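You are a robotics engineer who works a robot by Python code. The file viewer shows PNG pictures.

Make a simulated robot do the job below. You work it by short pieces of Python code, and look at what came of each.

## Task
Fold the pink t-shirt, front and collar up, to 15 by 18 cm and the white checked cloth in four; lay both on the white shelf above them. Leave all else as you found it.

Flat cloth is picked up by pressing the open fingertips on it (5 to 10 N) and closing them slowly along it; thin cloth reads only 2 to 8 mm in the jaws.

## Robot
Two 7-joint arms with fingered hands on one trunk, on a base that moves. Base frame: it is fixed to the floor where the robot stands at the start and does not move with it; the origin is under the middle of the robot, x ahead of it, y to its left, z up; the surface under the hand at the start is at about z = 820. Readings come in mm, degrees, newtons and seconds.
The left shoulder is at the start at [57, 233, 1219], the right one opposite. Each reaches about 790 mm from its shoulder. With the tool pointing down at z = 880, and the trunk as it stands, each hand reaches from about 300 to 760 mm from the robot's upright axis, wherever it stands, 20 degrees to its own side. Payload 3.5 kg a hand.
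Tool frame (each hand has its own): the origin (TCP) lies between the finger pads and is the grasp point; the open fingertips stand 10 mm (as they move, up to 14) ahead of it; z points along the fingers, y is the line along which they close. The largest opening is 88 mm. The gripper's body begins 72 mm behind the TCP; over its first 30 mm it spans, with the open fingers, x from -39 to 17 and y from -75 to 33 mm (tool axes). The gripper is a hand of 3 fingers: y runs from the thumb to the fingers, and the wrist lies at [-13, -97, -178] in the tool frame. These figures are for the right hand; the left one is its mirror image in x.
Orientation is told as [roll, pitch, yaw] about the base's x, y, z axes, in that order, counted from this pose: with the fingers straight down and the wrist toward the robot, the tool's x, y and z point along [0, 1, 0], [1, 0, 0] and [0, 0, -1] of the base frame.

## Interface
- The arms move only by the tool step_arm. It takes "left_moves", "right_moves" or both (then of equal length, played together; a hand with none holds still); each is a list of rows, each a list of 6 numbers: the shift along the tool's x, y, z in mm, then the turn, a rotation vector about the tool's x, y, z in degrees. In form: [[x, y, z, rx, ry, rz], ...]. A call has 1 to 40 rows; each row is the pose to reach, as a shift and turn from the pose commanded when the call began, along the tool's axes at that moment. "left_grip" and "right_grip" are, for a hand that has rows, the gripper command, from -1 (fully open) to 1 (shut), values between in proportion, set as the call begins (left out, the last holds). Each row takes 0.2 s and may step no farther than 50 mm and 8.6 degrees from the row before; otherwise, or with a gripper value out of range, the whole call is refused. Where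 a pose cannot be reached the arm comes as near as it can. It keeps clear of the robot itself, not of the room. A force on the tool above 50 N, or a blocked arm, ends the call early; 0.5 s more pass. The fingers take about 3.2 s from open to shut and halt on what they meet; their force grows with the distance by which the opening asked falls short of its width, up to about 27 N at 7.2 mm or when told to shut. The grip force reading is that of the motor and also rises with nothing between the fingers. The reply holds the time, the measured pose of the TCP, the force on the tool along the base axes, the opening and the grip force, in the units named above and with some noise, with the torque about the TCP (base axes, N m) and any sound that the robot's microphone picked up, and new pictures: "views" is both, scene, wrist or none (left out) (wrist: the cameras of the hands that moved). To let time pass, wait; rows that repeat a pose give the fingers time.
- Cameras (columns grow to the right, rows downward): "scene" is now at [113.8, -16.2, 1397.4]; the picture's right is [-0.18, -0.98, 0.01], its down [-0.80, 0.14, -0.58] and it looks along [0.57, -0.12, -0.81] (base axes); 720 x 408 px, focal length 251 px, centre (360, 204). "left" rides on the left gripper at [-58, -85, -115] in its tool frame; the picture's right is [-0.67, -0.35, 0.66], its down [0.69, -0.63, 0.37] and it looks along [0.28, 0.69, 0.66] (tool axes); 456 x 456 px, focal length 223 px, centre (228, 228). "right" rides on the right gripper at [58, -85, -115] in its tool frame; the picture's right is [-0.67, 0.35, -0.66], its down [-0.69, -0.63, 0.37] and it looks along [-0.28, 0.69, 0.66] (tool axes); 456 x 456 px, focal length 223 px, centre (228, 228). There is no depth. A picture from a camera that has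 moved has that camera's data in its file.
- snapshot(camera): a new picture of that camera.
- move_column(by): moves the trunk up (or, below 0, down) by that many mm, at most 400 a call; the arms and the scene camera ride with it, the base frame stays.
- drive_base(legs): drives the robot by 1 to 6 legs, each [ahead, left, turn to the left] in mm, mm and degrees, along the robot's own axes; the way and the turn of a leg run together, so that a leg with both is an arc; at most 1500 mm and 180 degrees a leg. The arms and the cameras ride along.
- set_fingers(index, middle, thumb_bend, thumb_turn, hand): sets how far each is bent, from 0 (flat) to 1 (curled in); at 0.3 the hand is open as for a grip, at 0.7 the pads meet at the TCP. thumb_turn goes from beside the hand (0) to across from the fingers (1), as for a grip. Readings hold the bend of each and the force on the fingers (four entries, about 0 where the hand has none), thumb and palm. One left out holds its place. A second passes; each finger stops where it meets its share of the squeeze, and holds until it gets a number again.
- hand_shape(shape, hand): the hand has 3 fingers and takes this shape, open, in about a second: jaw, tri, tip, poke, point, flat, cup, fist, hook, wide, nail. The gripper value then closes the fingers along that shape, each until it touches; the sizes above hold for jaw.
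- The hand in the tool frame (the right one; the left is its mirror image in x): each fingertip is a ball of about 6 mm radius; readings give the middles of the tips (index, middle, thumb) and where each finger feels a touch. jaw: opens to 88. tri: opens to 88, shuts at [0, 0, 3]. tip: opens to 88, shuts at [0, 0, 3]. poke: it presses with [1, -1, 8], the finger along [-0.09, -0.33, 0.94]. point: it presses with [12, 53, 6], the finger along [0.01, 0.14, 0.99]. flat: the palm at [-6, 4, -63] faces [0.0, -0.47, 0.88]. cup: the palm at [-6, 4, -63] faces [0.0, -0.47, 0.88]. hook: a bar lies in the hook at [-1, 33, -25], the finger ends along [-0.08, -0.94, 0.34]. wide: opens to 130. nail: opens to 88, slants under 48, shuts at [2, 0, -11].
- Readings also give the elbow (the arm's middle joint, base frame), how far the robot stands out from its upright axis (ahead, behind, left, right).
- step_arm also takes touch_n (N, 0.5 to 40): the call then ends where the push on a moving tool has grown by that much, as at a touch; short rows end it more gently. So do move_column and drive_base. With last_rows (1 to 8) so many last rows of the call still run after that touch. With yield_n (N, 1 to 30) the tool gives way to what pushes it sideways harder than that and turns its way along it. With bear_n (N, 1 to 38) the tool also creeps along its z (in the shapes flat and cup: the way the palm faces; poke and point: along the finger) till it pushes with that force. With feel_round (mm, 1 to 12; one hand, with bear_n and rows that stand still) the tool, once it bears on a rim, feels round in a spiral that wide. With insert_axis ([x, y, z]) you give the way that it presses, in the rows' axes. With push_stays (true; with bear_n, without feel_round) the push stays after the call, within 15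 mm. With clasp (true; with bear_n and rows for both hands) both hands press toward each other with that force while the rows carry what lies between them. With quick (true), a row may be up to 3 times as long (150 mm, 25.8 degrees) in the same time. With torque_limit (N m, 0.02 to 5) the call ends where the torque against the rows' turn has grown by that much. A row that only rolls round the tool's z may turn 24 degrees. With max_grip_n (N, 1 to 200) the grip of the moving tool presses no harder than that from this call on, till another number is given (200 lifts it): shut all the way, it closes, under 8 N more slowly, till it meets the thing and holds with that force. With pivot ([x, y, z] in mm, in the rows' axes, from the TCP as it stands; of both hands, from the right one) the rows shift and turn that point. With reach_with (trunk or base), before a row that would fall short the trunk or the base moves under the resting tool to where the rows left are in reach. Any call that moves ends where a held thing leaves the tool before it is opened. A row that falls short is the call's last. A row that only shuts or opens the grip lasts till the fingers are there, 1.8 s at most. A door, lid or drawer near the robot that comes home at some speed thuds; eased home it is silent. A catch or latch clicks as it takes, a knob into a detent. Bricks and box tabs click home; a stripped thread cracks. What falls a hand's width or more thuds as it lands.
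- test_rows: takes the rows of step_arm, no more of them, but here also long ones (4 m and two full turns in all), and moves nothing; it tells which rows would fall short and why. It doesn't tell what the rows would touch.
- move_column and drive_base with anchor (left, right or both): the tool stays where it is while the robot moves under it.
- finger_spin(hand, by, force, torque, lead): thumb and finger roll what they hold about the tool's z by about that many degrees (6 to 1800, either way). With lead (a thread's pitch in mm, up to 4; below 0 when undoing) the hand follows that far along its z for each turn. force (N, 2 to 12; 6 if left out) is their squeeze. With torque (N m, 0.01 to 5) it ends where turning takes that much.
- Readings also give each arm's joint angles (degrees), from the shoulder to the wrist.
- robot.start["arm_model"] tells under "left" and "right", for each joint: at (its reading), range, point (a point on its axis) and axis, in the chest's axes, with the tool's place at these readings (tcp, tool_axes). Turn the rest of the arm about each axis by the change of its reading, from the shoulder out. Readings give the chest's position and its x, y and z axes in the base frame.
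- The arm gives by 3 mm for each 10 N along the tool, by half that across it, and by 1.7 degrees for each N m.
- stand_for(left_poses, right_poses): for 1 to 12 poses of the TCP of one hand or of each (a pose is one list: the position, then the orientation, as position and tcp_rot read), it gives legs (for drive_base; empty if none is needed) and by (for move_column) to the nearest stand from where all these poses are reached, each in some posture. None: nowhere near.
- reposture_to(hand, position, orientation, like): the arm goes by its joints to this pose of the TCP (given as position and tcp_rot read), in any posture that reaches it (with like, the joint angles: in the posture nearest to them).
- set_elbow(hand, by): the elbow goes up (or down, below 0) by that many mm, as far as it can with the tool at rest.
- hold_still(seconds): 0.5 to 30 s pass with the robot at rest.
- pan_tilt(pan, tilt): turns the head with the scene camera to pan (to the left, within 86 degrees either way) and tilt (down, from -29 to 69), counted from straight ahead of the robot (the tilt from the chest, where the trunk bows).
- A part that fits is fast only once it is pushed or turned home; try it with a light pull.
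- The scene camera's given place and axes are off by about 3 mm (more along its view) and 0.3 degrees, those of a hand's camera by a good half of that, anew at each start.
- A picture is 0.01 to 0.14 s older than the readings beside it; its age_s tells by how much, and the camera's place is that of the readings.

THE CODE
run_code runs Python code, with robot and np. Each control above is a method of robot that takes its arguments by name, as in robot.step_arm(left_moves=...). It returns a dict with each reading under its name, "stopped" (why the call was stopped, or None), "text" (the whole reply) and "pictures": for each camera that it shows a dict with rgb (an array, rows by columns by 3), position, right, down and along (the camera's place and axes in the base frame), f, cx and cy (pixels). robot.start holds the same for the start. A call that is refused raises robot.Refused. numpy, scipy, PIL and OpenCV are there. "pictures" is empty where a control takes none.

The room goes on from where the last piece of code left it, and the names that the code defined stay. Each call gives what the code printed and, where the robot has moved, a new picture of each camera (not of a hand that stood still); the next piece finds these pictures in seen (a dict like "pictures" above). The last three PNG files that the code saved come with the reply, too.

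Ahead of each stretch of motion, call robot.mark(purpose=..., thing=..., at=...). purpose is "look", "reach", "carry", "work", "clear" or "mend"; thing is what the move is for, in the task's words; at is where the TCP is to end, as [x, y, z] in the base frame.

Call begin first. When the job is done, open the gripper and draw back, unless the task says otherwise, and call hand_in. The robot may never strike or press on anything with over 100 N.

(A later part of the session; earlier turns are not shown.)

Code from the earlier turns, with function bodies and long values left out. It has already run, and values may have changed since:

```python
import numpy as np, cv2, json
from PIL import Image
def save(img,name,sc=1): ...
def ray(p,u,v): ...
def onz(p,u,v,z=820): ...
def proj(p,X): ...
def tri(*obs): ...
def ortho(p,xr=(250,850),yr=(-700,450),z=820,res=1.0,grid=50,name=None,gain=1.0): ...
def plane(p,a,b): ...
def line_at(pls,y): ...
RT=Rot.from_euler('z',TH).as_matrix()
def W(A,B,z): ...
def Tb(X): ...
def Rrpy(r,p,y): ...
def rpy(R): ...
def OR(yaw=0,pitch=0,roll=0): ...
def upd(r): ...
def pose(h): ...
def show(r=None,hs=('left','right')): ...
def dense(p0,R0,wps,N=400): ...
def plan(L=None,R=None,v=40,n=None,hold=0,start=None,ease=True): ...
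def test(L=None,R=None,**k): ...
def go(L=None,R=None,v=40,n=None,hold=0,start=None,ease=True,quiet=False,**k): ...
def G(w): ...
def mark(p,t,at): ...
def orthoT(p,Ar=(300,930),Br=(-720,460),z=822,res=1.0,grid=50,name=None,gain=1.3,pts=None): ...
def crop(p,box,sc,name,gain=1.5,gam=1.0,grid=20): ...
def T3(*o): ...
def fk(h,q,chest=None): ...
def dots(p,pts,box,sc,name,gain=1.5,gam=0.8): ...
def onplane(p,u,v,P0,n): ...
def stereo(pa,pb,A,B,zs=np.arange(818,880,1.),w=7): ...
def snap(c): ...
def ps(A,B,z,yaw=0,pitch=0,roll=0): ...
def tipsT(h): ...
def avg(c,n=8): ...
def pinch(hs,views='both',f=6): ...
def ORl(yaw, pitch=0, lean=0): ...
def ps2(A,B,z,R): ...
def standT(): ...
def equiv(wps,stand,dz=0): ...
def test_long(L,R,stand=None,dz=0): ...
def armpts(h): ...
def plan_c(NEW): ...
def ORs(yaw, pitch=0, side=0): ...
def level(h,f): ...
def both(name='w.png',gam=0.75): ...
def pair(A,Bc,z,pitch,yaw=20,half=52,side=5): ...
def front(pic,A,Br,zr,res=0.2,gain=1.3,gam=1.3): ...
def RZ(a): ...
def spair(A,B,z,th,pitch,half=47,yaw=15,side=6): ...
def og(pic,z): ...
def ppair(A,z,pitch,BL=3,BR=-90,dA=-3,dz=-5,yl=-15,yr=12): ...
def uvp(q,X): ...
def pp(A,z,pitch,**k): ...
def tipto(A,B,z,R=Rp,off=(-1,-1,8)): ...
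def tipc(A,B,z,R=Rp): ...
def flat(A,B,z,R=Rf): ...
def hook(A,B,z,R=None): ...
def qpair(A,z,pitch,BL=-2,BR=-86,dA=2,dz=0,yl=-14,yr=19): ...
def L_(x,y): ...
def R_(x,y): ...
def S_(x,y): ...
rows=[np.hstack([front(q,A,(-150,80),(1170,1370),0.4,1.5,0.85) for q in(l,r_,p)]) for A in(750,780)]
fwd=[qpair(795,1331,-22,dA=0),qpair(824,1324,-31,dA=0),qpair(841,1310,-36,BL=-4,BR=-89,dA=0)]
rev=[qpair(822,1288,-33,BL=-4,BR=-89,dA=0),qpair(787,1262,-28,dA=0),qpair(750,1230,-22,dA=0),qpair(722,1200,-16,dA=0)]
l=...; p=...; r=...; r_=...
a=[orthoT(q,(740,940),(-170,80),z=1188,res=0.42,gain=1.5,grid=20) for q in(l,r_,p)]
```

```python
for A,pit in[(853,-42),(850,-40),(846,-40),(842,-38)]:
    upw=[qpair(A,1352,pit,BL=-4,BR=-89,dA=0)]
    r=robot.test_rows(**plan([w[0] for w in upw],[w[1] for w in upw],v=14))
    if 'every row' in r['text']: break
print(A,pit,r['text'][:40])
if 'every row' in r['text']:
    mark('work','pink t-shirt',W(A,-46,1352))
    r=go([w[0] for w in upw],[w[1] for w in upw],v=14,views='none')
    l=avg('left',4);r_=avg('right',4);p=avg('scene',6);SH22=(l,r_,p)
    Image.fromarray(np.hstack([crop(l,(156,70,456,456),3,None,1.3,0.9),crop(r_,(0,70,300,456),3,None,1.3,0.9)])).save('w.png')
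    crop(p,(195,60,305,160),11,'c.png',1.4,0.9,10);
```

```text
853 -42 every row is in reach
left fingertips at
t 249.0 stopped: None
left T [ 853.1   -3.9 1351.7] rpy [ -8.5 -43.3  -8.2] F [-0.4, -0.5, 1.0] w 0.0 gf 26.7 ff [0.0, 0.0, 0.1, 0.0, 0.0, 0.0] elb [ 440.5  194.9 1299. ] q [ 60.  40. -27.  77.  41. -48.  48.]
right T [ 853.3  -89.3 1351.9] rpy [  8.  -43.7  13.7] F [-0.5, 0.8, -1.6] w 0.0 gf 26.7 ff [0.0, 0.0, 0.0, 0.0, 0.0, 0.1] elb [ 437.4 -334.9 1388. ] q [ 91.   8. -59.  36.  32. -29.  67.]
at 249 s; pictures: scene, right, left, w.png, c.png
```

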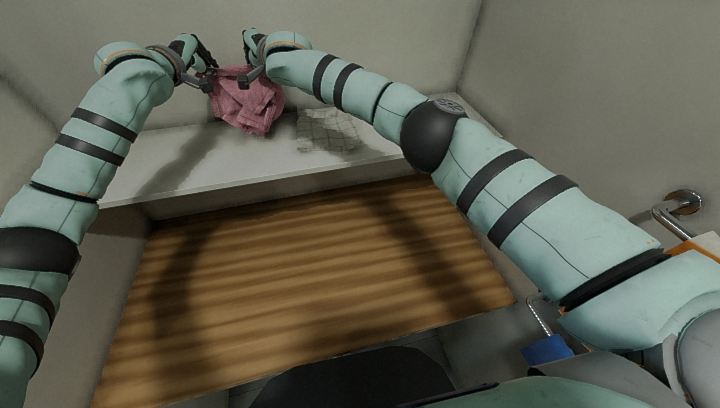

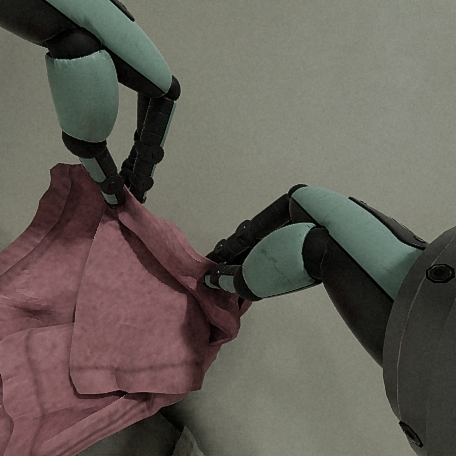

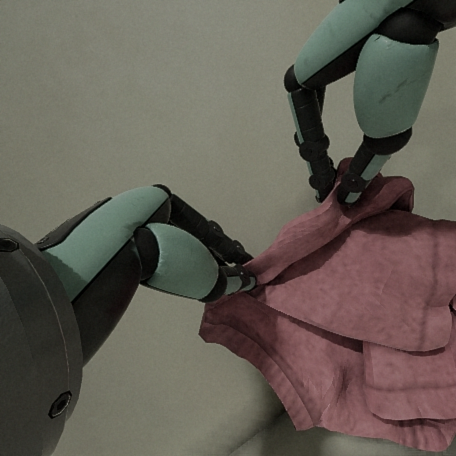

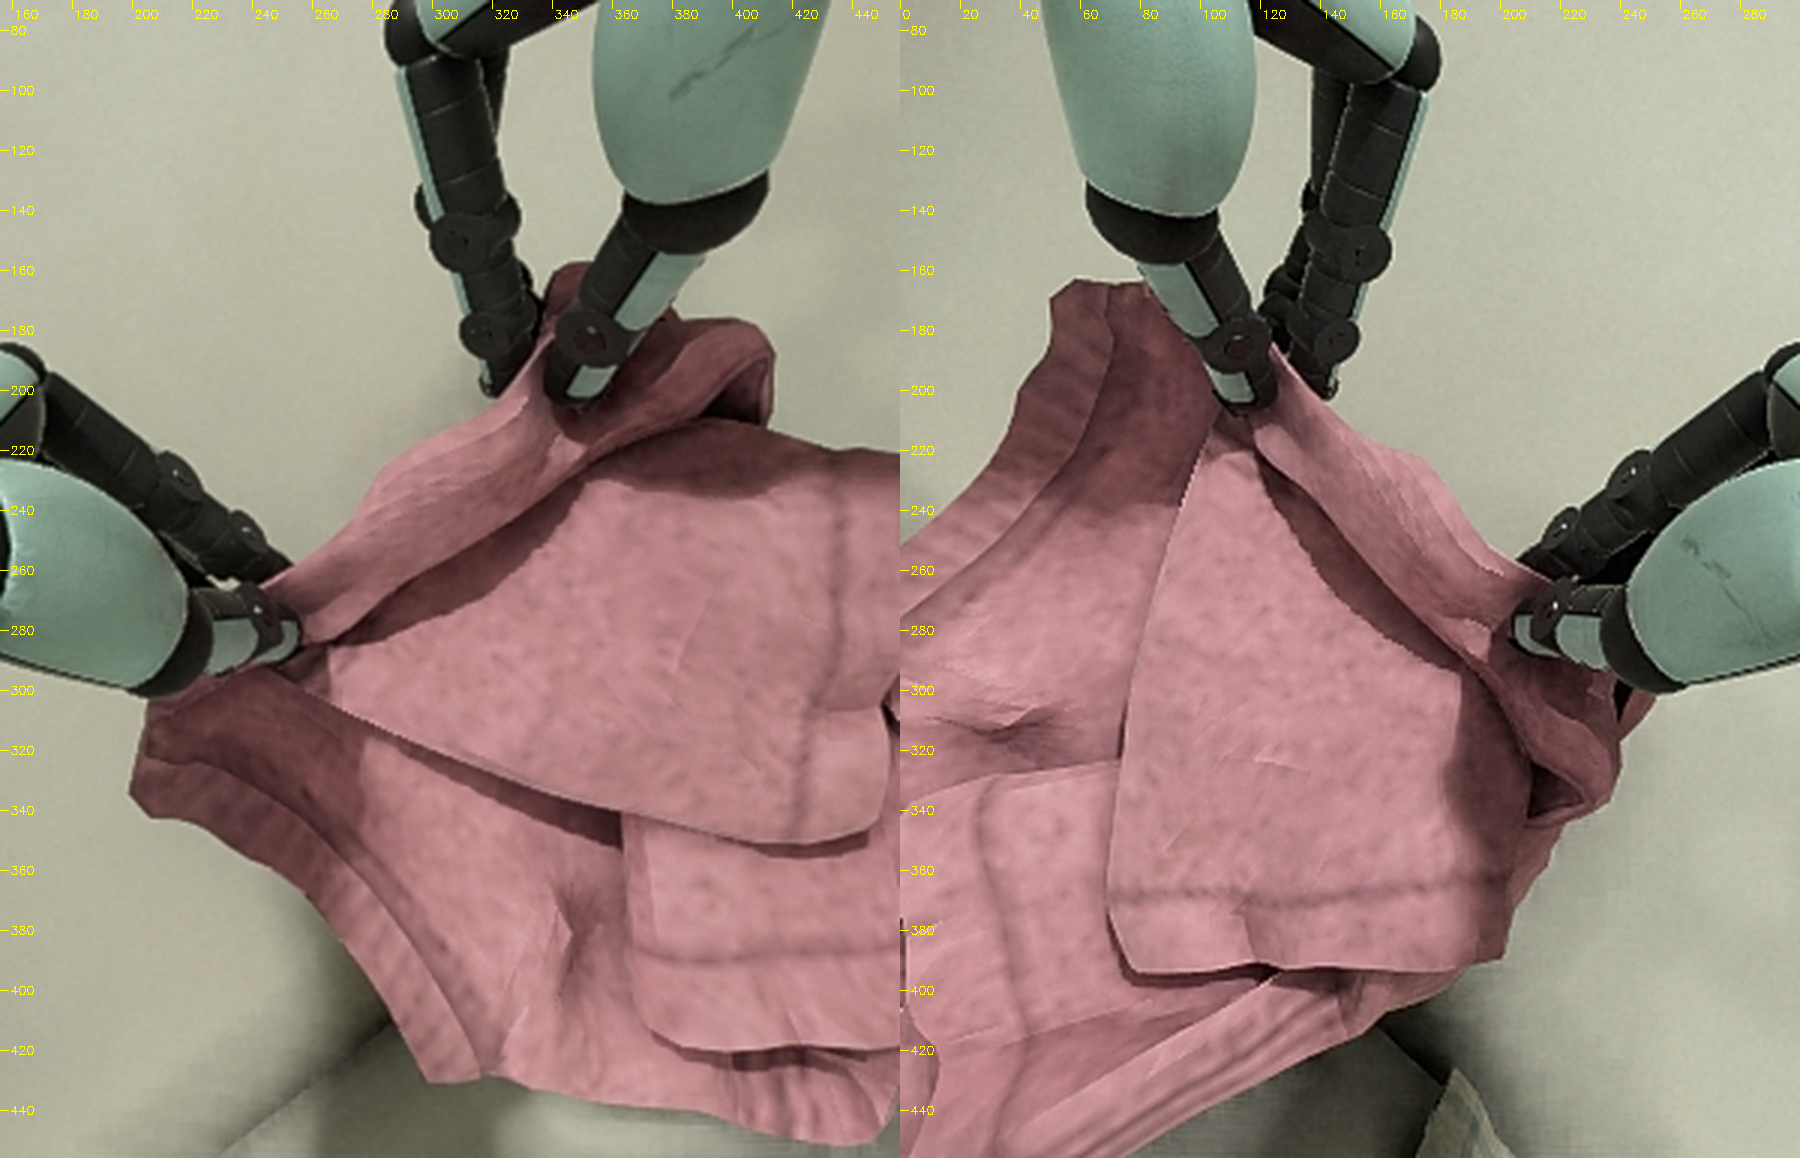

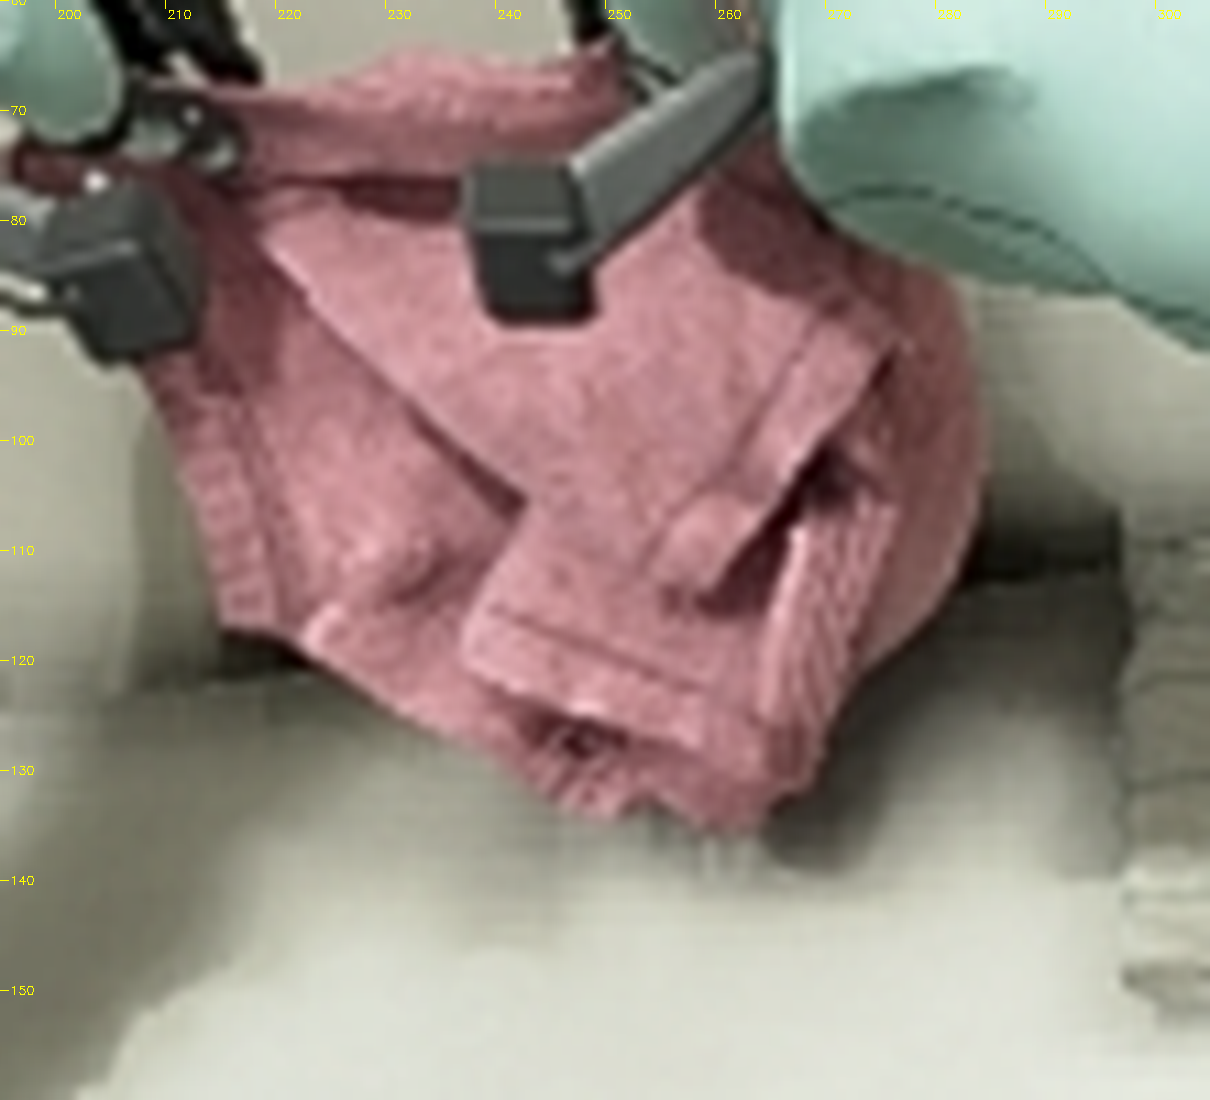

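```python
def S_(x,y): return (p,195+x/11,60+y/11)
for nm,o in dict(neckFar=(L_(428,1081),S_(222,627)),slvTip=(L_(878,822),R_(1135,968),S_(712,592)),slvR=(R_(1502,957),S_(890,345)),
  hemTop=(L_(622,813),R_(1120,760),S_(527,498)),hemL=(L_(655,1030),S_(465,660)),hemSt=(L_(637,955),R_(990,782),S_(482,606)),shoulderLow=(L_(875,1143),S_(595,820))).items(): print(nm,*T3(*o))
for z in(1183,1190,1200,1210):
    print(z,[np.round(Tb(onz(*S_(x,y),z)))[:2].tolist() for x,y in[(480,760),(595,820),(735,835),(810,790),(855,680),(945,610)]])
```

```text
neckFar [ 847.1   34.1 1241.9] [0.6, 0.6]
slvTip [ 831.7  -73.7 1244.1] [0.9, 1.4, 0.6]
slvR [ 835.  -126.9 1294. ] [0.6, 0.6]
hemTop [ 847.6  -38.9 1262.6] [0.4, 0.6, 0.3]
hemL [ 836.2  -14.8 1232.1] [0.6, 0.6]
hemSt [ 842.6  -21.4 1241.5] [0.9, 1.0, 0.6]
shoulderLow [ 830.   -32.6 1191.6] [1.6, 1.6]
1183 [[877.0, 1.0], [843.0, -28.0], [827.0, -62.0], [843.0, -80.0], [892.0, -93.0], [921.0, -117.0]]
1190 [[865.0, -2.0], [831.0, -31.0], [816.0, -64.0], [831.0, -82.0], [879.0, -94.0], [908.0, -118.0]]
1200 [[848.0, -7.0], [815.0, -34.0], [800.0, -67.0], [815.0, -84.0], [862.0, -96.0], [890.0, -120.0]]
1210 [[831.0, -11.0], [799.0, -38.0], [784.0, -69.0], [799.0, -86.0], [844.0, -98.0], [872.0, -121.0]]
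at 249 s; pictures: none, as the robot has not moved
```

```python
rev=[qpair(851,1326,-40,BL=-4,BR=-89,dA=0),qpair(833,1308,-36,BL=-3,BR=-88,dA=0),qpair(800,1285,-30,dA=0),qpair(768,1256,-25,dA=0),qpair(741,1226,-20,dA=0),qpair(724,1203,-16,dA=0)]
r=test([w[0] for w in rev],[w[1] for w in rev],v=14)
if 'every row' in r['text']:
    mark('work','pink t-shirt',W(724,-44,1203))
    r=go([w[0] for w in rev],[w[1] for w in rev],v=14,views='none')
    l=avg('left',4);r_=avg('right',4);p=avg('scene',6);SH23=(l,r_,p)
    Image.fromarray(np.hstack([crop(l,(156,70,456,396),3,None,1.3,0.9),crop(r_,(0,70,300,396),3,None,1.3,0.9)])).save('w.png')
    crop(p,(190,90,320,190),9,'c.png',1.3,0.9,10);
    a=[orthoT(q,(660,940),(-180,90),z=1197,res=0.45,gain=1.3,grid=20) for q in(l,r_,p)]
    Image.fromarray(np.hstack(a)).save('o.png')
```

```text
every row is in reach
left fingertips at the last pose, as now bent (base frame): [[721.0, -92.0, 1200.0], [728.0, -76.0, 1200.0], [712.0, -83.0, 1197.0]]
right fingertips at the last pose, as now bent (base frame): [[713.0, -161.0, 1201.0], [720.0, -176.0, 1202.0], [703.0, -169.0, 1198.0]]
t 253.6 stopped: None
left T [ 724.1   -1.8 1202.6] rpy [ -5.8 -17.4 -12.1] F [-1.2, 0.2, 1.2] w 0.0 gf 26.4 ff [0.0, 0.0, 0.0, 0.1, 0.0, 0.1] elb [ 390.3  246.5 1250. ] q [ 45.  46. -30. 101.  58. -76.  61.]
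right T [ 723.4  -85.2 1202.9] rpy [  5.9 -18.   17.1] F [-0.4, 1.7, -0.6] w 0.0 gf 26.9 ff [0.0, 0.1, 0.0, 0.1, 0.1, 0.0] elb [ 436.  -401.5 1328. ] q [ 78.  17. -64.  72.  52. -64.  77.]
at 254 s; pictures: scene, right, left, w.png, c.png, o.png
```

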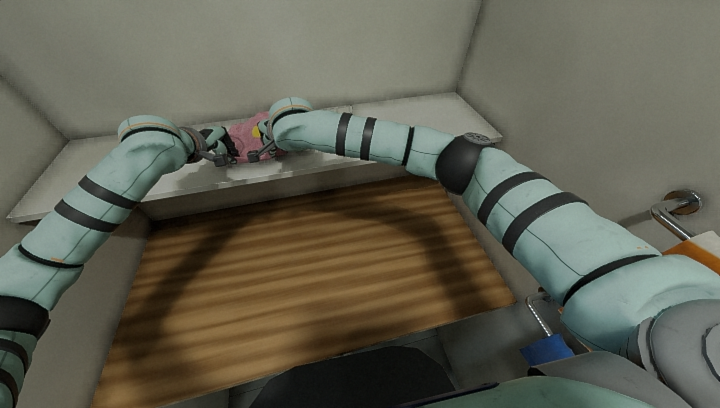

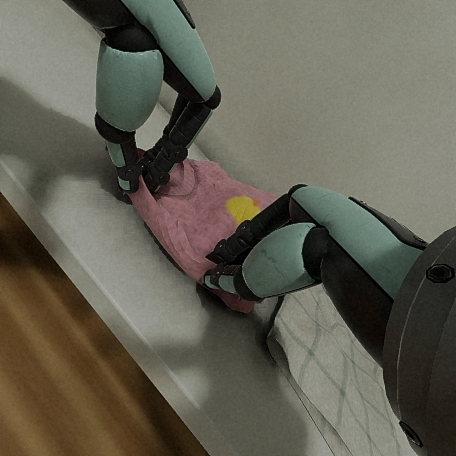

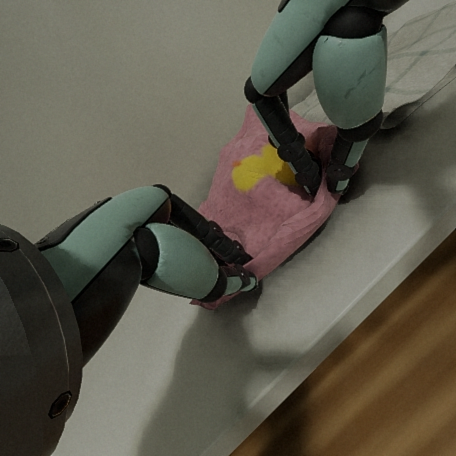

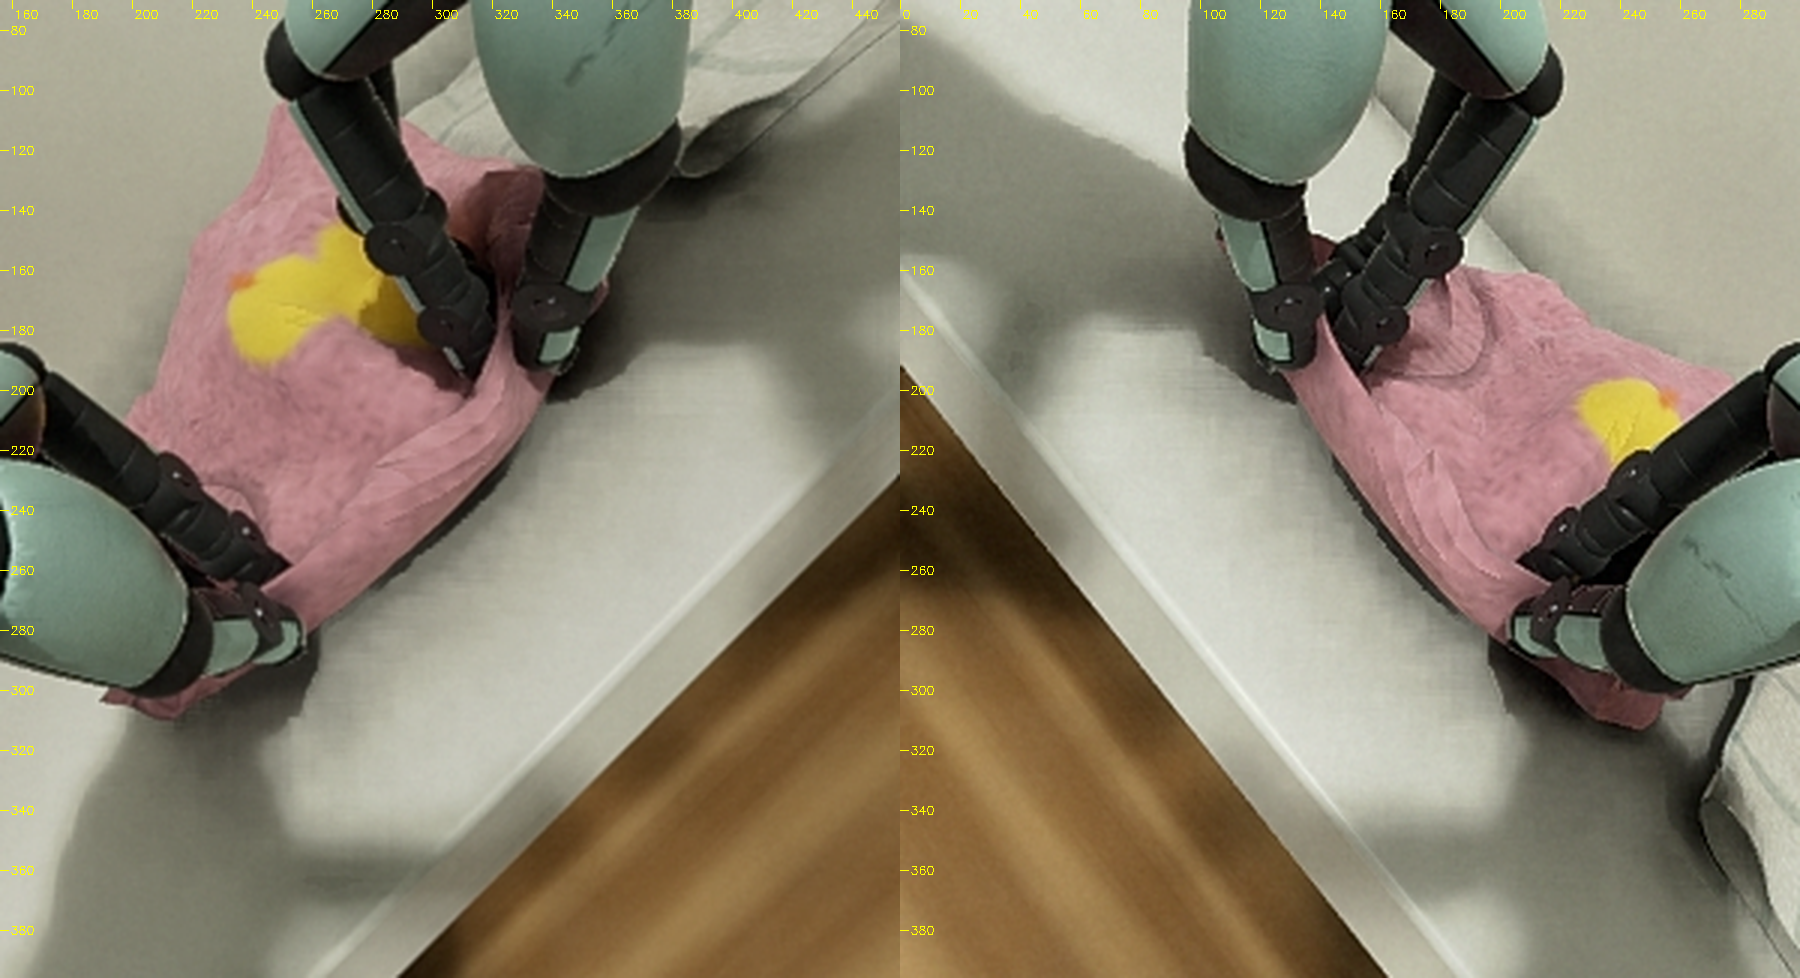

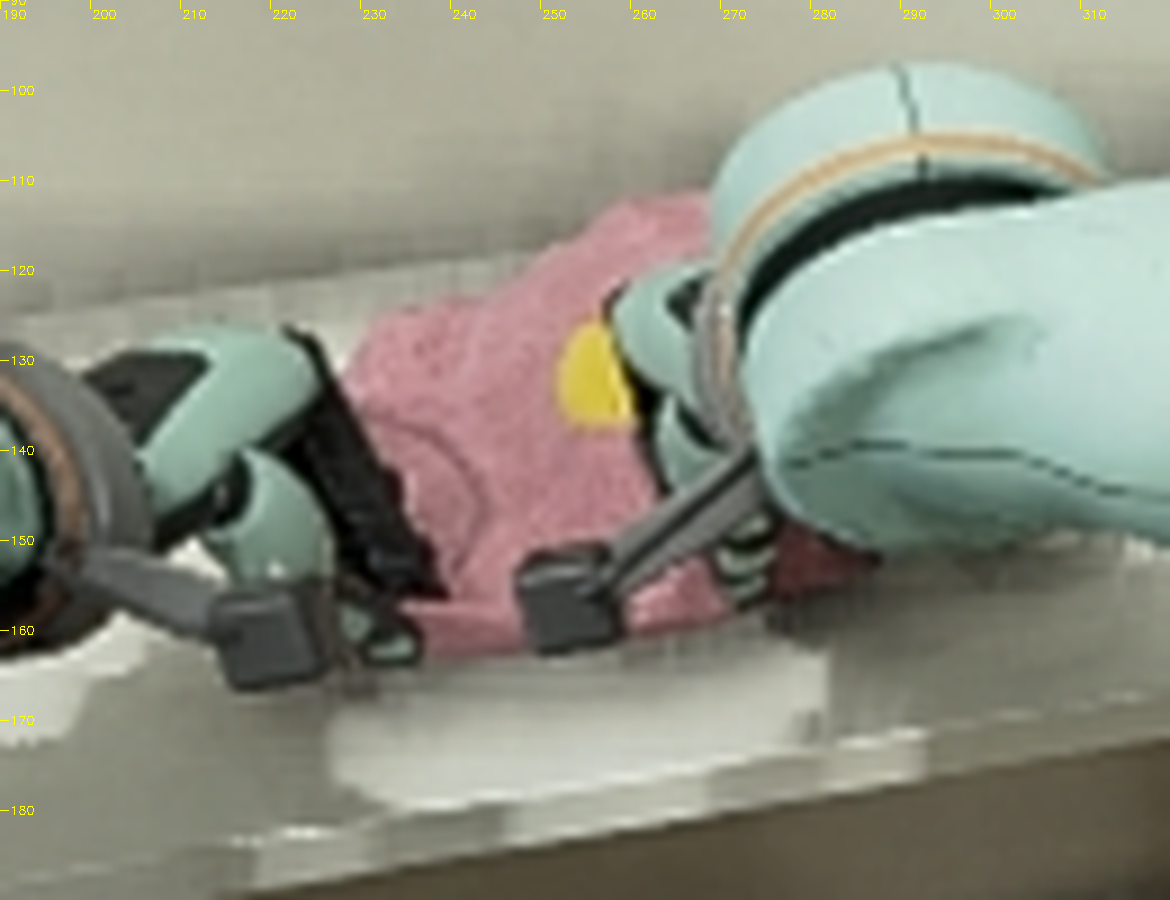

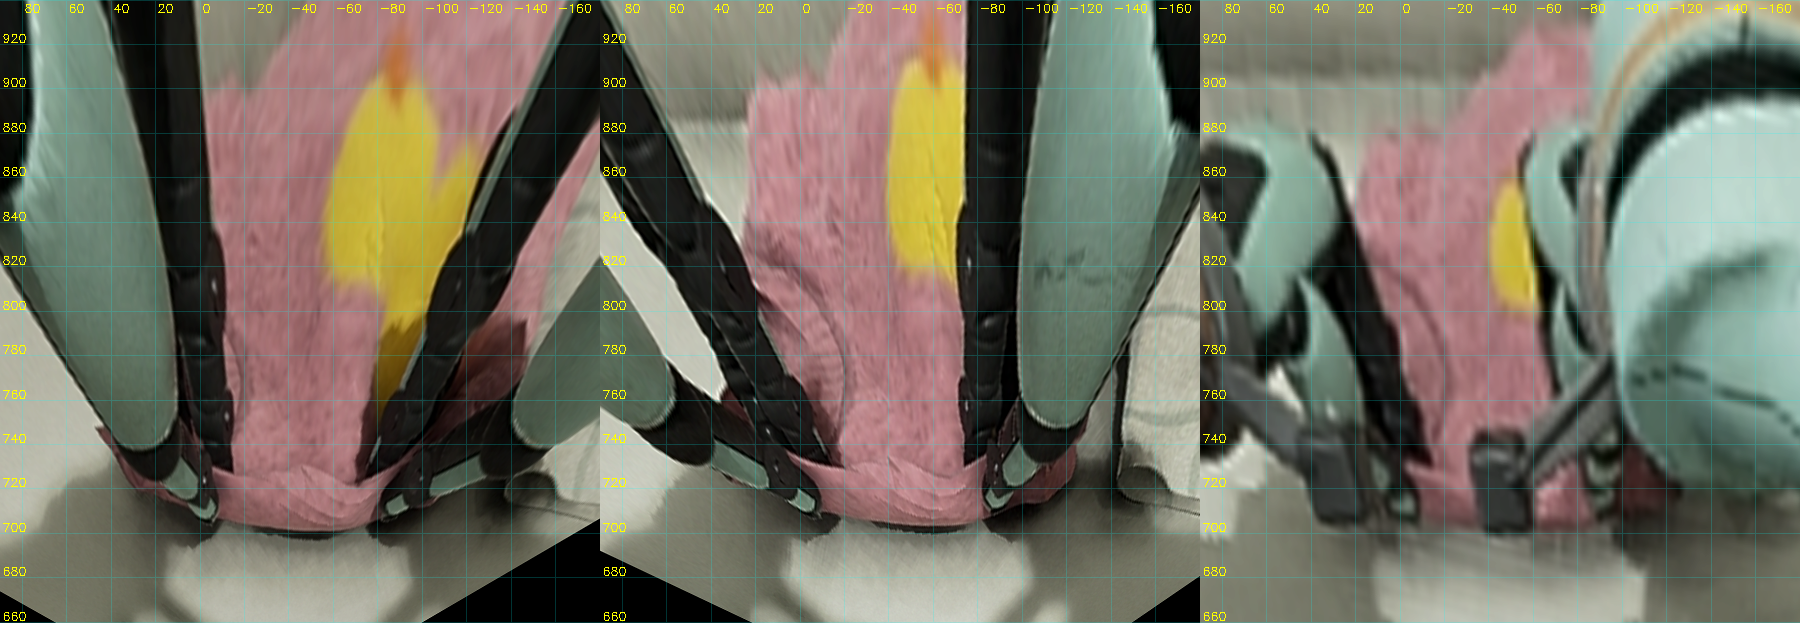

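```python
def S_(x,y): return (p,190+x/9,90+y/9)
for nm,o in dict(beak=(L_(241,280),R_(1669,398)),headL=(L_(245,358),R_(1580,398),S_(556,380)),headNear=(L_(278,358),R_(1592,440),S_(580,425)),
   crest=(L_(195,238),S_(625,202)),ring=(L_(245,495),R_(1487,345),S_(487,505)),shoulder=(R_(1535,273),S_(385,315)),notch=(L_(155,390),R_(1590,325),S_(485,298))).items(): print(nm,*T3(*o))
```

```text
beak [ 801.1  -65.7 1231.1] [0.3, 0.3]
headL [ 794.8  -47.7 1214.5] [1.6, 3.0, 2.9]
headNear [ 779.6  -55.7 1212.4] [1.6, 5.0, 3.6]
crest [ 844.2  -72.4 1240.8] [0.1, 0.1]
ring [ 759.6  -22.4 1207.1] [6.5, 7.5, 3.9]
shoulder [ 850.1    6.7 1211.3] [3.0, 3.0]
notch [ 853.3  -22.2 1211.3] [1.2, 2.2, 1.8]
at 254 s; pictures: none, as the robot has not moved
```

```python
mark('clear','pink t-shirt',W(690,-46,1270))
w=[qpair(720,1194,-16,dA=0)]
r=go([x[0] for x in w],[x[1] for x in w],n=3,hold=2,left_grip=G(26),right_grip=G(26),views='none')
for h in('left','right'): print(h,tipsT(h))
w=[qpair(712,1207,-14,dA=0),qpair(706,1235,-12,BL=3,BR=-92,dA=0),qpair(700,1275,-12,BL=30,BR=-135,dA=0)]
r=go([x[0] for x in w],[x[1] for x in w],v=18,views='none')
l=avg('left',4);r_=avg('right',4);p=avg('scene',6);SH24=(l,r_,p)
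Image.fromarray(np.hstack([crop(l,(156,70,456,396),3,None,1.3,0.9),crop(r_,(0,70,300,396),3,None,1.3,0.9)])).save('w.png')
crop(p,(190,90,320,190),9,'c.png',1.3,0.9,10);
```

```text
t 255.2 stopped: None
left T [ 719.6   -1.8 1195. ] rpy [ -6.3 -17.4 -12.3] F [1.4, 0.7, 5.1] w 26.7 gf 0.0 ff [0.0, 0.0, 0.0, 0.0, 3.4, 0.1] elb [ 384.9  248.9 1246. ] q [ 43.  47. -30. 102.  58. -74.  61.]
right T [ 719.4  -86.7 1195.2] rpy [  5.9 -18.   17.1] F [1.1, 0.8, 2.1] w 26.0 gf 0.1 ff [0.1, 0.0, 0.0, 0.0, 2.3, 0.0] elb [ 434.4 -404.8 1323. ] q [ 77.  17. -64.  73.  51. -64.  78.]
left [[ 736.9  -10.3 1198.2]
 [ 740.2    3.9 1196.3]
 [ 703.8    1.5 1187.8]]
right [[ 736.2  -76.1 1199.1]
 [ 741.   -89.9 1197.5]
 [ 703.5  -92.  1187.1]]
t 257.0 stopped: None
left T [ 700.4   29.6 1274.8] rpy [ -6.  -13.5 -12.8] F [-0.9, 0.4, -0.3] w 25.1 gf 0.0 ff [0.1, 0.1, 0.0, 0.0, 0.0, 0.0] elb [ 390.1  273.7 1300. ] q [ 50.  55. -26. 105.  77. -87.  63.]
right T [ 701.1 -134.7 1274.2] rpy [  5.8 -13.7  18.1] F [-0.8, 0.7, -1.5] w 25.1 gf 0.0 ff [0.1, 0.0, 0.1, 0.0, 0.1, 0.1] elb [ 435.7 -450.9 1372. ] q [ 82.  28. -60.  83.  70. -74.  75.]
at 257 s; pictures: scene, right, left, w.png, c.png
```

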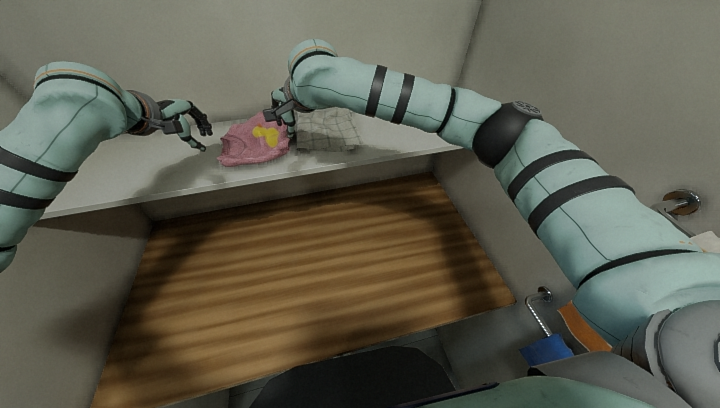

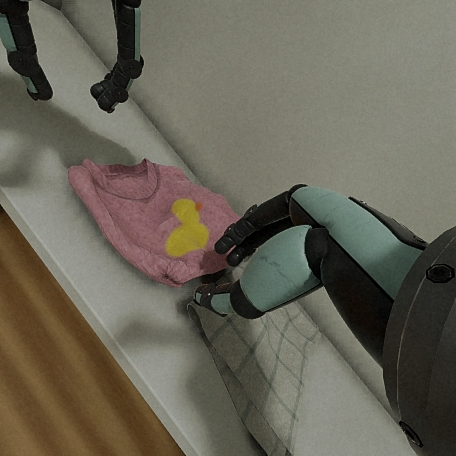

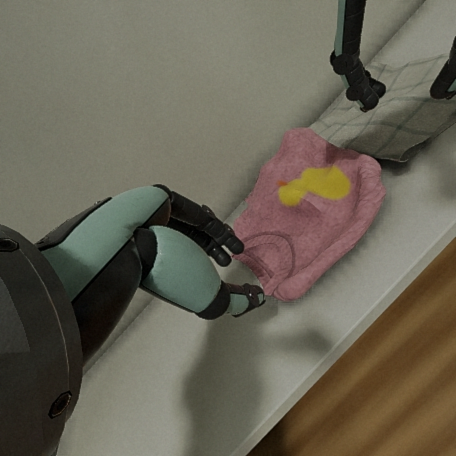

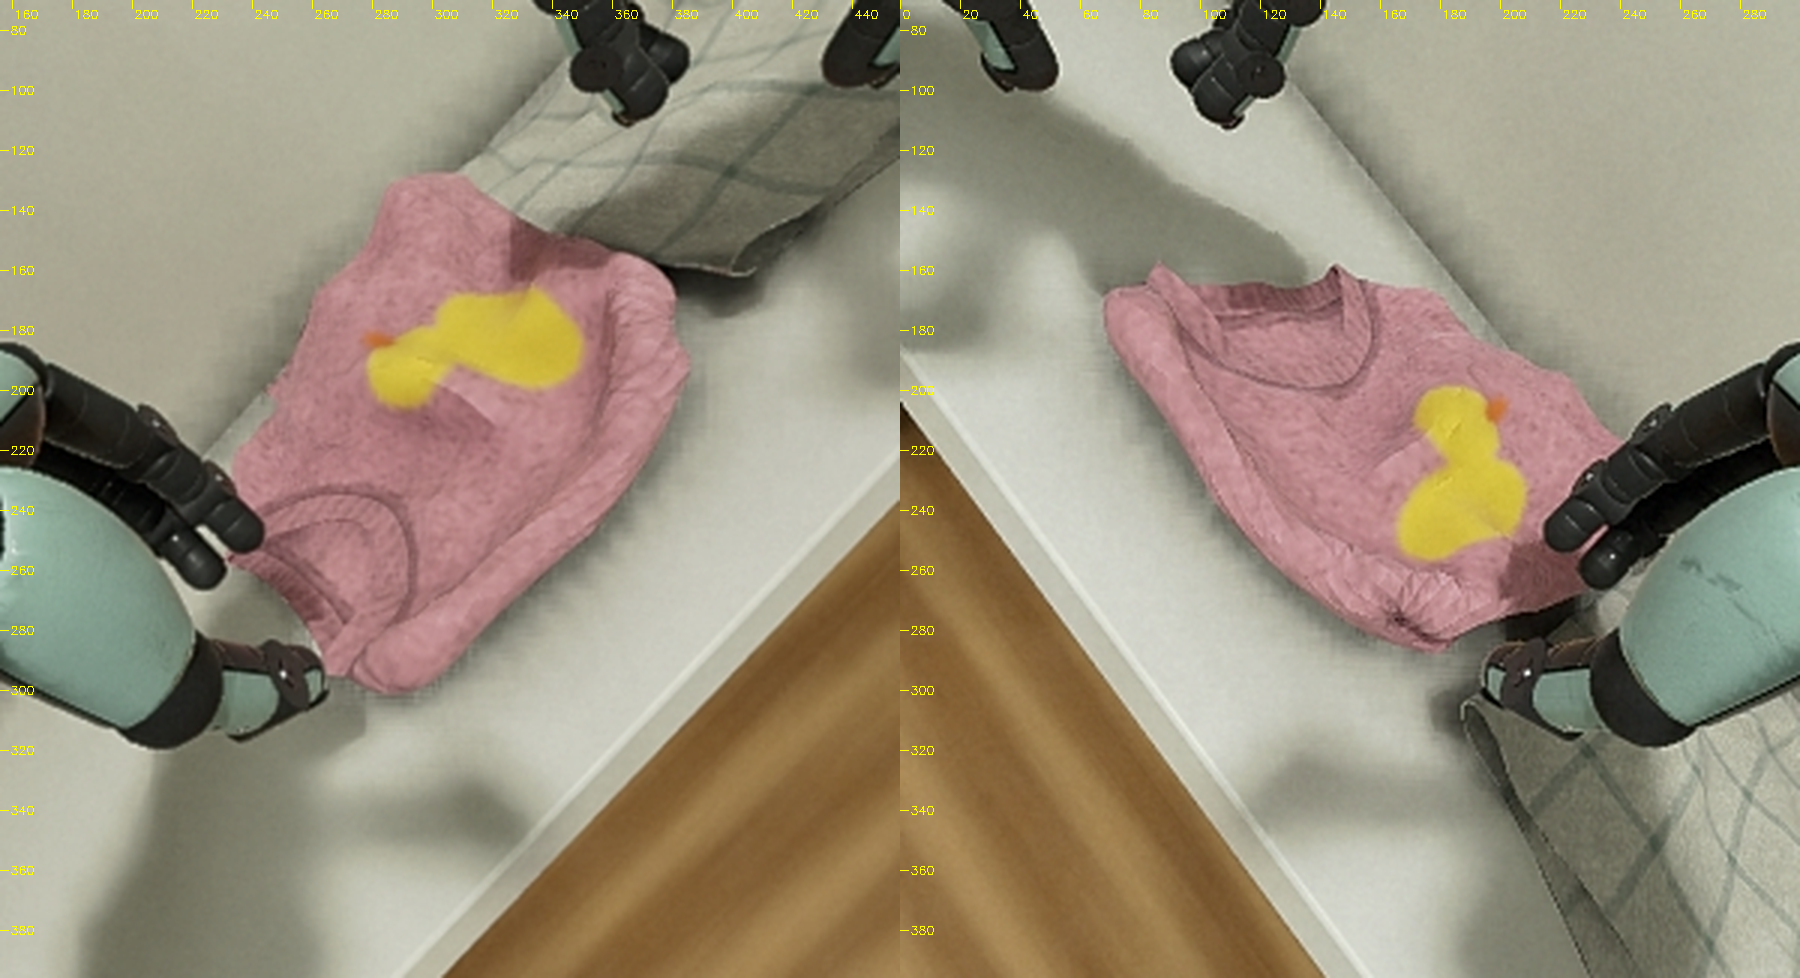

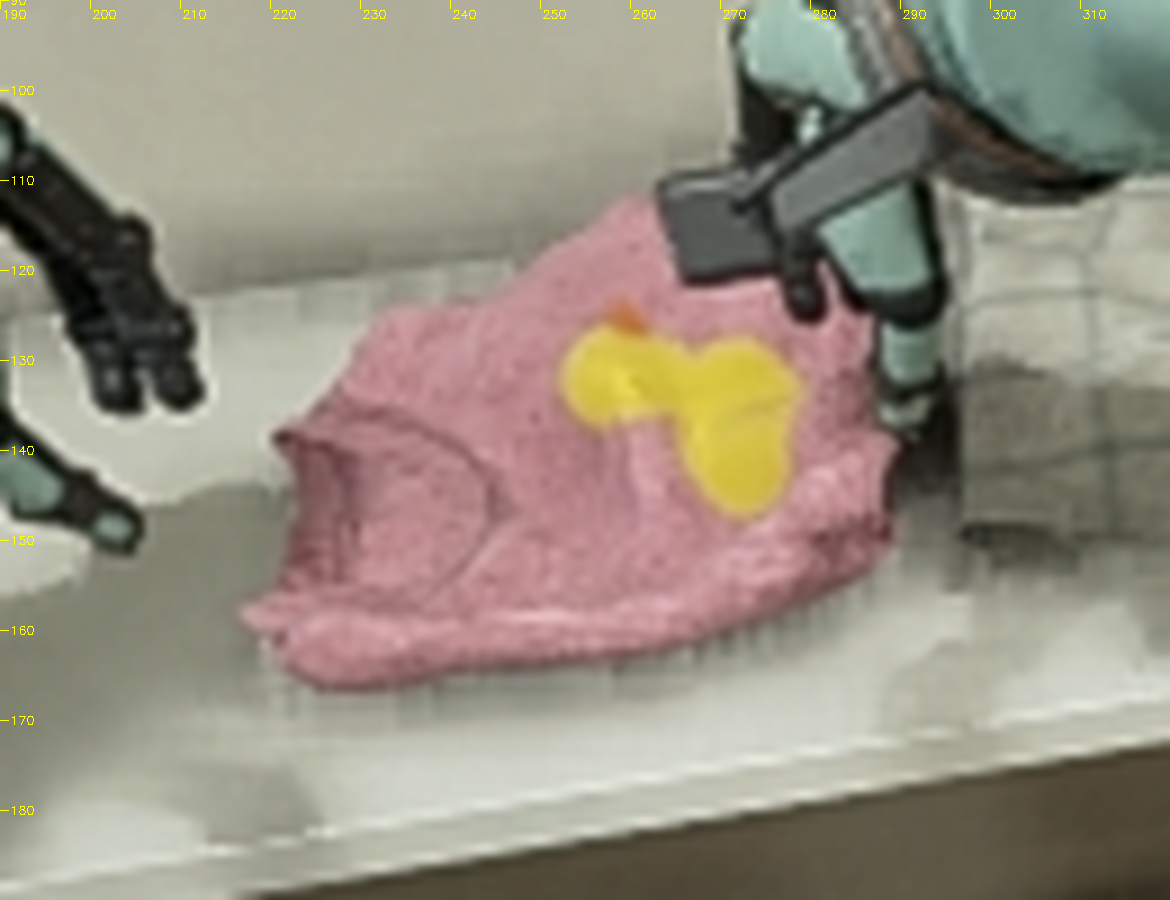

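```python
for nm,o in dict(beak=(L_(376,340),R_(1497,409),S_(628,318)),tipFar=(L_(226,556),R_(1336,266),S_(274,436)),tipNear=(L_(328,675),R_(1160,264),S_(240,613)),crest=(L_(315,292),R_(1565,375),S_(632,198)),
  ring=(L_(400,505),R_(1345,389),S_(495,495)),tail=(L_(575,365),R_(1405,540),S_(738,515)),nearR=(L_(690,368),R_(1398,622),S_(812,575)),shoulder=(L_(235,465),R_(1438,292),S_(385,312))).items(): print(nm,*T3(*o))
# space carving with pink masks
def mask(q):
    im=q['rgb'].astype(float);R_c,G_c,B_c=im[...,0],im[...,1],im[...,2]
    pink=(R_c>G_c*1.22)&(B_c>G_c*0.88)&(R_c>35)
    yel=(R_c>B_c*1.9)&(G_c>B_c*1.7)&(G_c>R_c*0.78)&(R_c>110)
    return pink|yel
def carve(pics,occl=True,Ar=(670,930),Br=(-160,70),zr=(1181,1260),d=2):
    As=np.arange(*Ar,d);Bs=np.arange(*Br,d);zs=np.arange(*zr,d)
    AA,BB,ZZ=np.meshgrid(As,Bs,zs,indexing='ij');X=np.stack([AA,BB,ZZ],-1)@RT.T
    ok=np.ones(AA.shape,bool)
    for q in pics:
        im=q['rgb'].astype(float);m=mask(q)
        m=cv2.morphologyEx(m.astype(np.uint8),cv2.MORPH_CLOSE,np.ones((5,5),np.uint8))>0
        if occl: m=m|(im.max(-1)<52)|((im[...,1]>im[...,0]*1.12)&(im[...,2]>im[...,0]*1.03))
        dd=X-np.array(q['position']);zz=dd@np.array(q['along'])
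        u=(q['cx']+q['f']*(dd@np.array(q['right']))/zz).astype(int);v=(q['cy']+q['f']*(dd@np.array(q['down']))/zz).astype(int)
        ins=(u>=0)&(v>=0)&(u<m.shape[1])&(v<m.shape[0])&(zz>0)
        ok&=~ins|m[np.clip(v,0,m.shape[0]-1),np.clip(u,0,m.shape[1]-1)]
    return As,Bs,zs,ok
a=[orthoT(q,(660,940),(-180,90),z=1200,res=0.45,gain=1.3,grid=20) for q in(l,r_,p)]
b=[orthoT(q,(660,940),(-180,90),z=1232,res=0.45,gain=1.3,grid=20) for q in(l,r_,p)]
Image.fromarray(np.vstack([np.hstack(a),np.hstack(b)])).save('o.png')
```

```text
beak [ 811.1  -68.3 1225. ] [0.5, 0.3, 0.4]
tipFar [ 833.8   41.7 1190.9] [0.3, 0.7, 0.8]
tipNear [ 742.2   39.6 1195.2] [2.9, 2.7, 0.5]
crest [ 847.   -72.5 1241.5] [0.2, 1.8, 2.0]
ring [ 777.4  -24.4 1193.8] [5.7, 3.5, 2.5]
tail [ 743.7  -92.1 1203.7] [0.9, 2.3, 1.8]
nearR [ 724.  -110.2 1193.5] [5.5, 6.6, 2.5]
shoulder [ 861.5    6.9 1207.4] [3.2, 2.1, 1.2]
at 257 s; pictures: o.png
```

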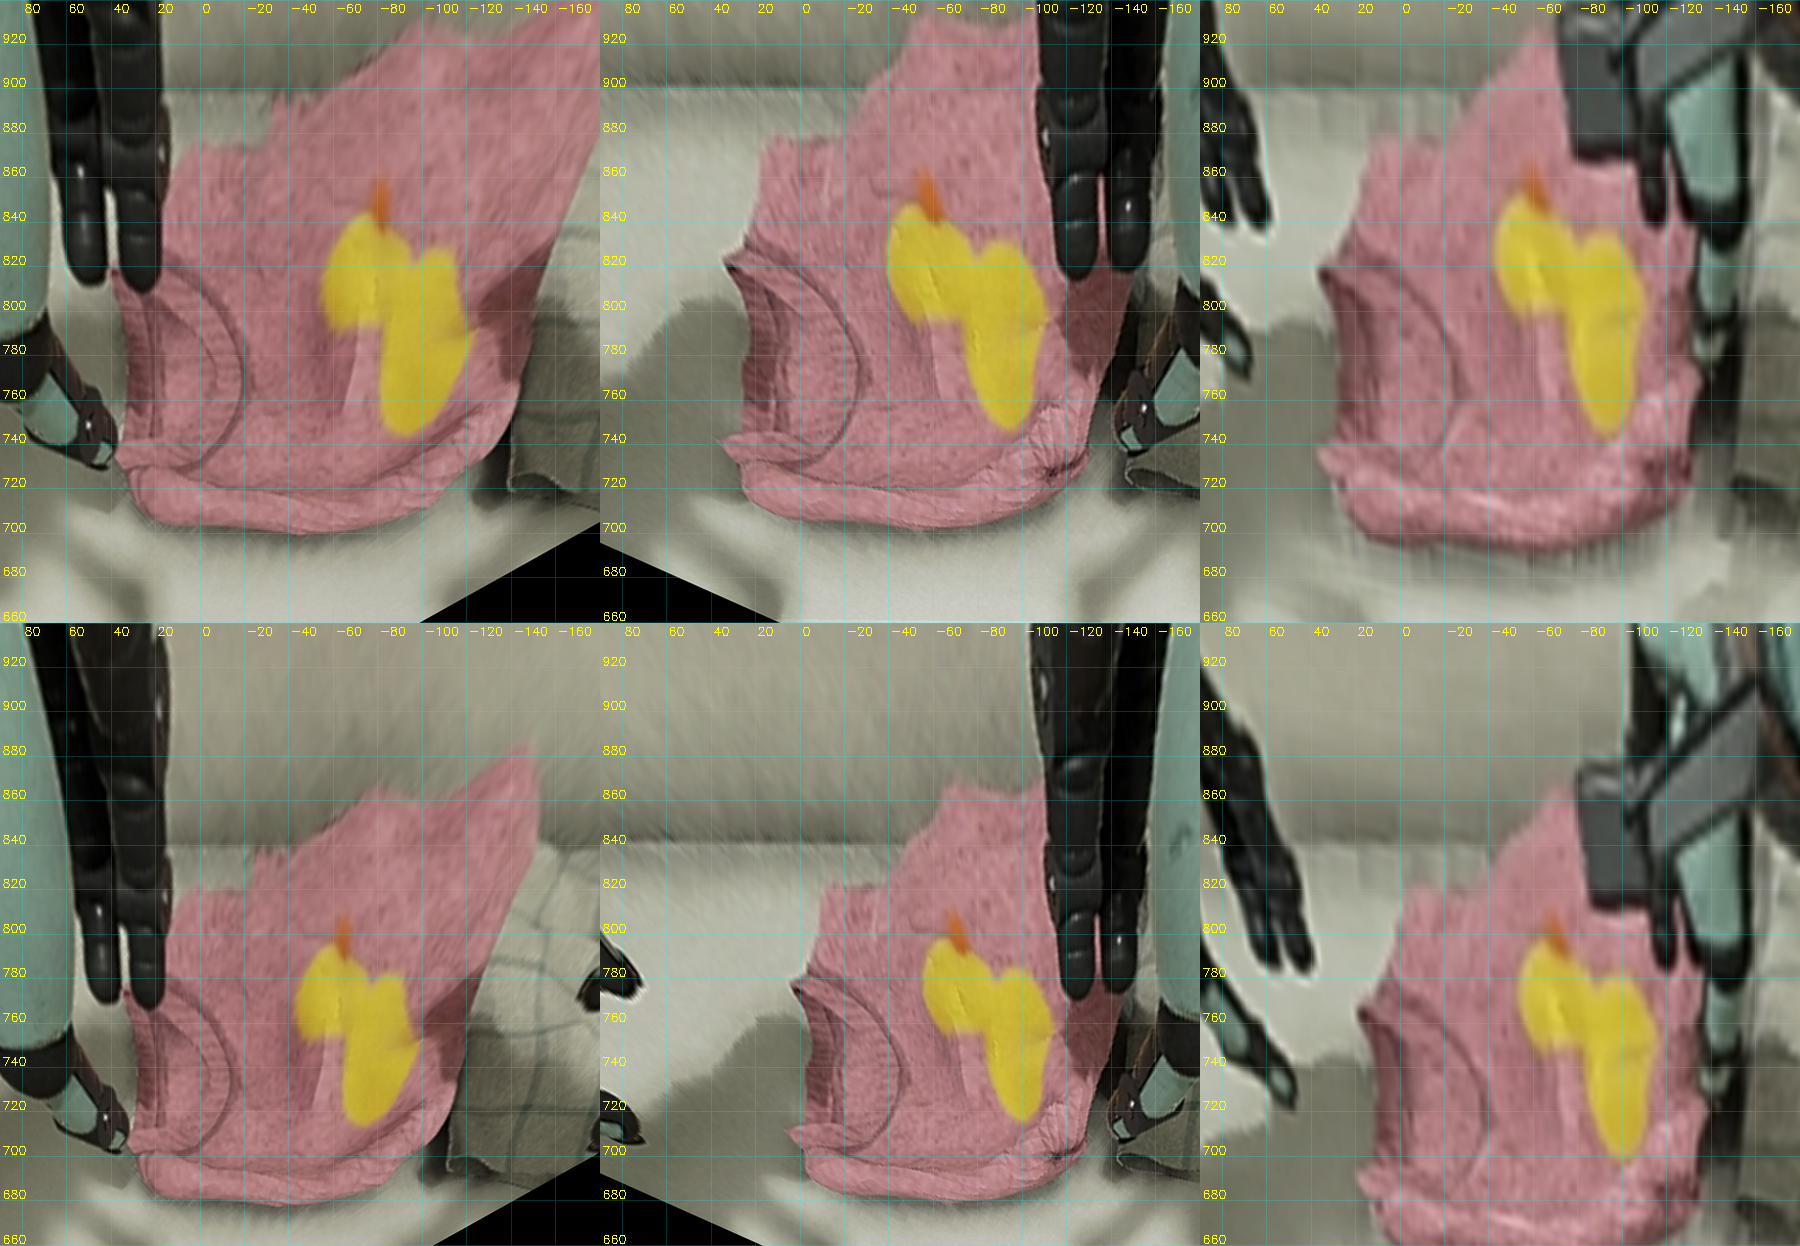

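```python
fll=np.array([9.1,88.7,-16.0])
def lflat(A,B,z,yaw=-55,pitch=-21):
    R=OR(yaw,pitch);return (W(A,B,z)-R@fll,R)
w=[lflat(830,-60,1300,-35,-18),lflat(857,-120,1272),lflat(860,-122,1240),lflat(862,-123,1202)]
print(test_long(w+[lflat(862,-123,1185)],None))
P_,R__=w[-1];print(np.round(Tb(P_+np.array([[-10,81,-21],[-35,47,-39],[-58,-85,-115],[13,-97,-178],[6,4,-63]])@R__.T)))
mark('reach','pink t-shirt',w[1][0])
r=upd(robot.hand_shape(shape='flat',hand='left'))
r=test(w,None,v=22)
if 'every row' in r['text']:
    mark('work','pink t-shirt',w[-1][0])
    r=go(w,None,v=22,views='none')
    r=go([lflat(862,-123,1184)],None,n=4,ease=False,touch_n=7,views='none')
    print(tipsT('left'))
    l=avg('left',4);r_=avg('right',4);p=avg('scene',6);SH25=(l,r_,p)
    crop(r_,(30,100,300,340),4,'w.png',1.3,0.9)
    crop(p,(190,90,320,190),9,'c.png',1.3,0.9,10);
```

```text
every row is in reach
[[ 841. -127. 1204.]
 [ 799. -110. 1209.]
 [ 694.    0. 1232.]
 [ 732.   69. 1287.]
 [ 804.  -46. 1216.]]
every row is in reach
left fingertips at the last pose, as now bent (base frame): [[822.0, -220.0, 1198.0], [842.0, -219.0, 1197.0], [777.0, -200.0, 1206.0]]
t 261.2 stopped: None
left T [ 810.8  -64.9 1154.6] rpy [  0.1 -20.9 -54.6] F [1.0, 1.5, 2.5] w 0.0 gf 0.1 ff [0.0, 0.0, 0.1, 0.0, 0.1, 0.0] elb [ 448.7  132.5 1270. ] q [ 60.  26. -22.  46.  98. -63. -31.]
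t 262.8 stopped: stopped in row 4 (left hand): the force on the tool changed by as much as was asked; the commanded pose now lies on the row's line, as far along as the tool got
left T [ 810.6  -65.2 1144.3] rpy [ -0.2 -21.9 -54.8] F [-0.1, 2.0, 6.1] w 80.5 gf 0.1 ff [0.1, 0.1, 0.0, 0.0, 0.0, 0.0] elb [ 447.1  129.2 1265. ] q [ 59.  25. -21.  44.  99. -62. -35.]
[[ 841.3 -125.5 1193.9]
 [ 862.2 -122.3 1192.9]
 [ 799.4 -109.3 1198.5]]
at 263 s; pictures: scene, left, w.png, c.png
```

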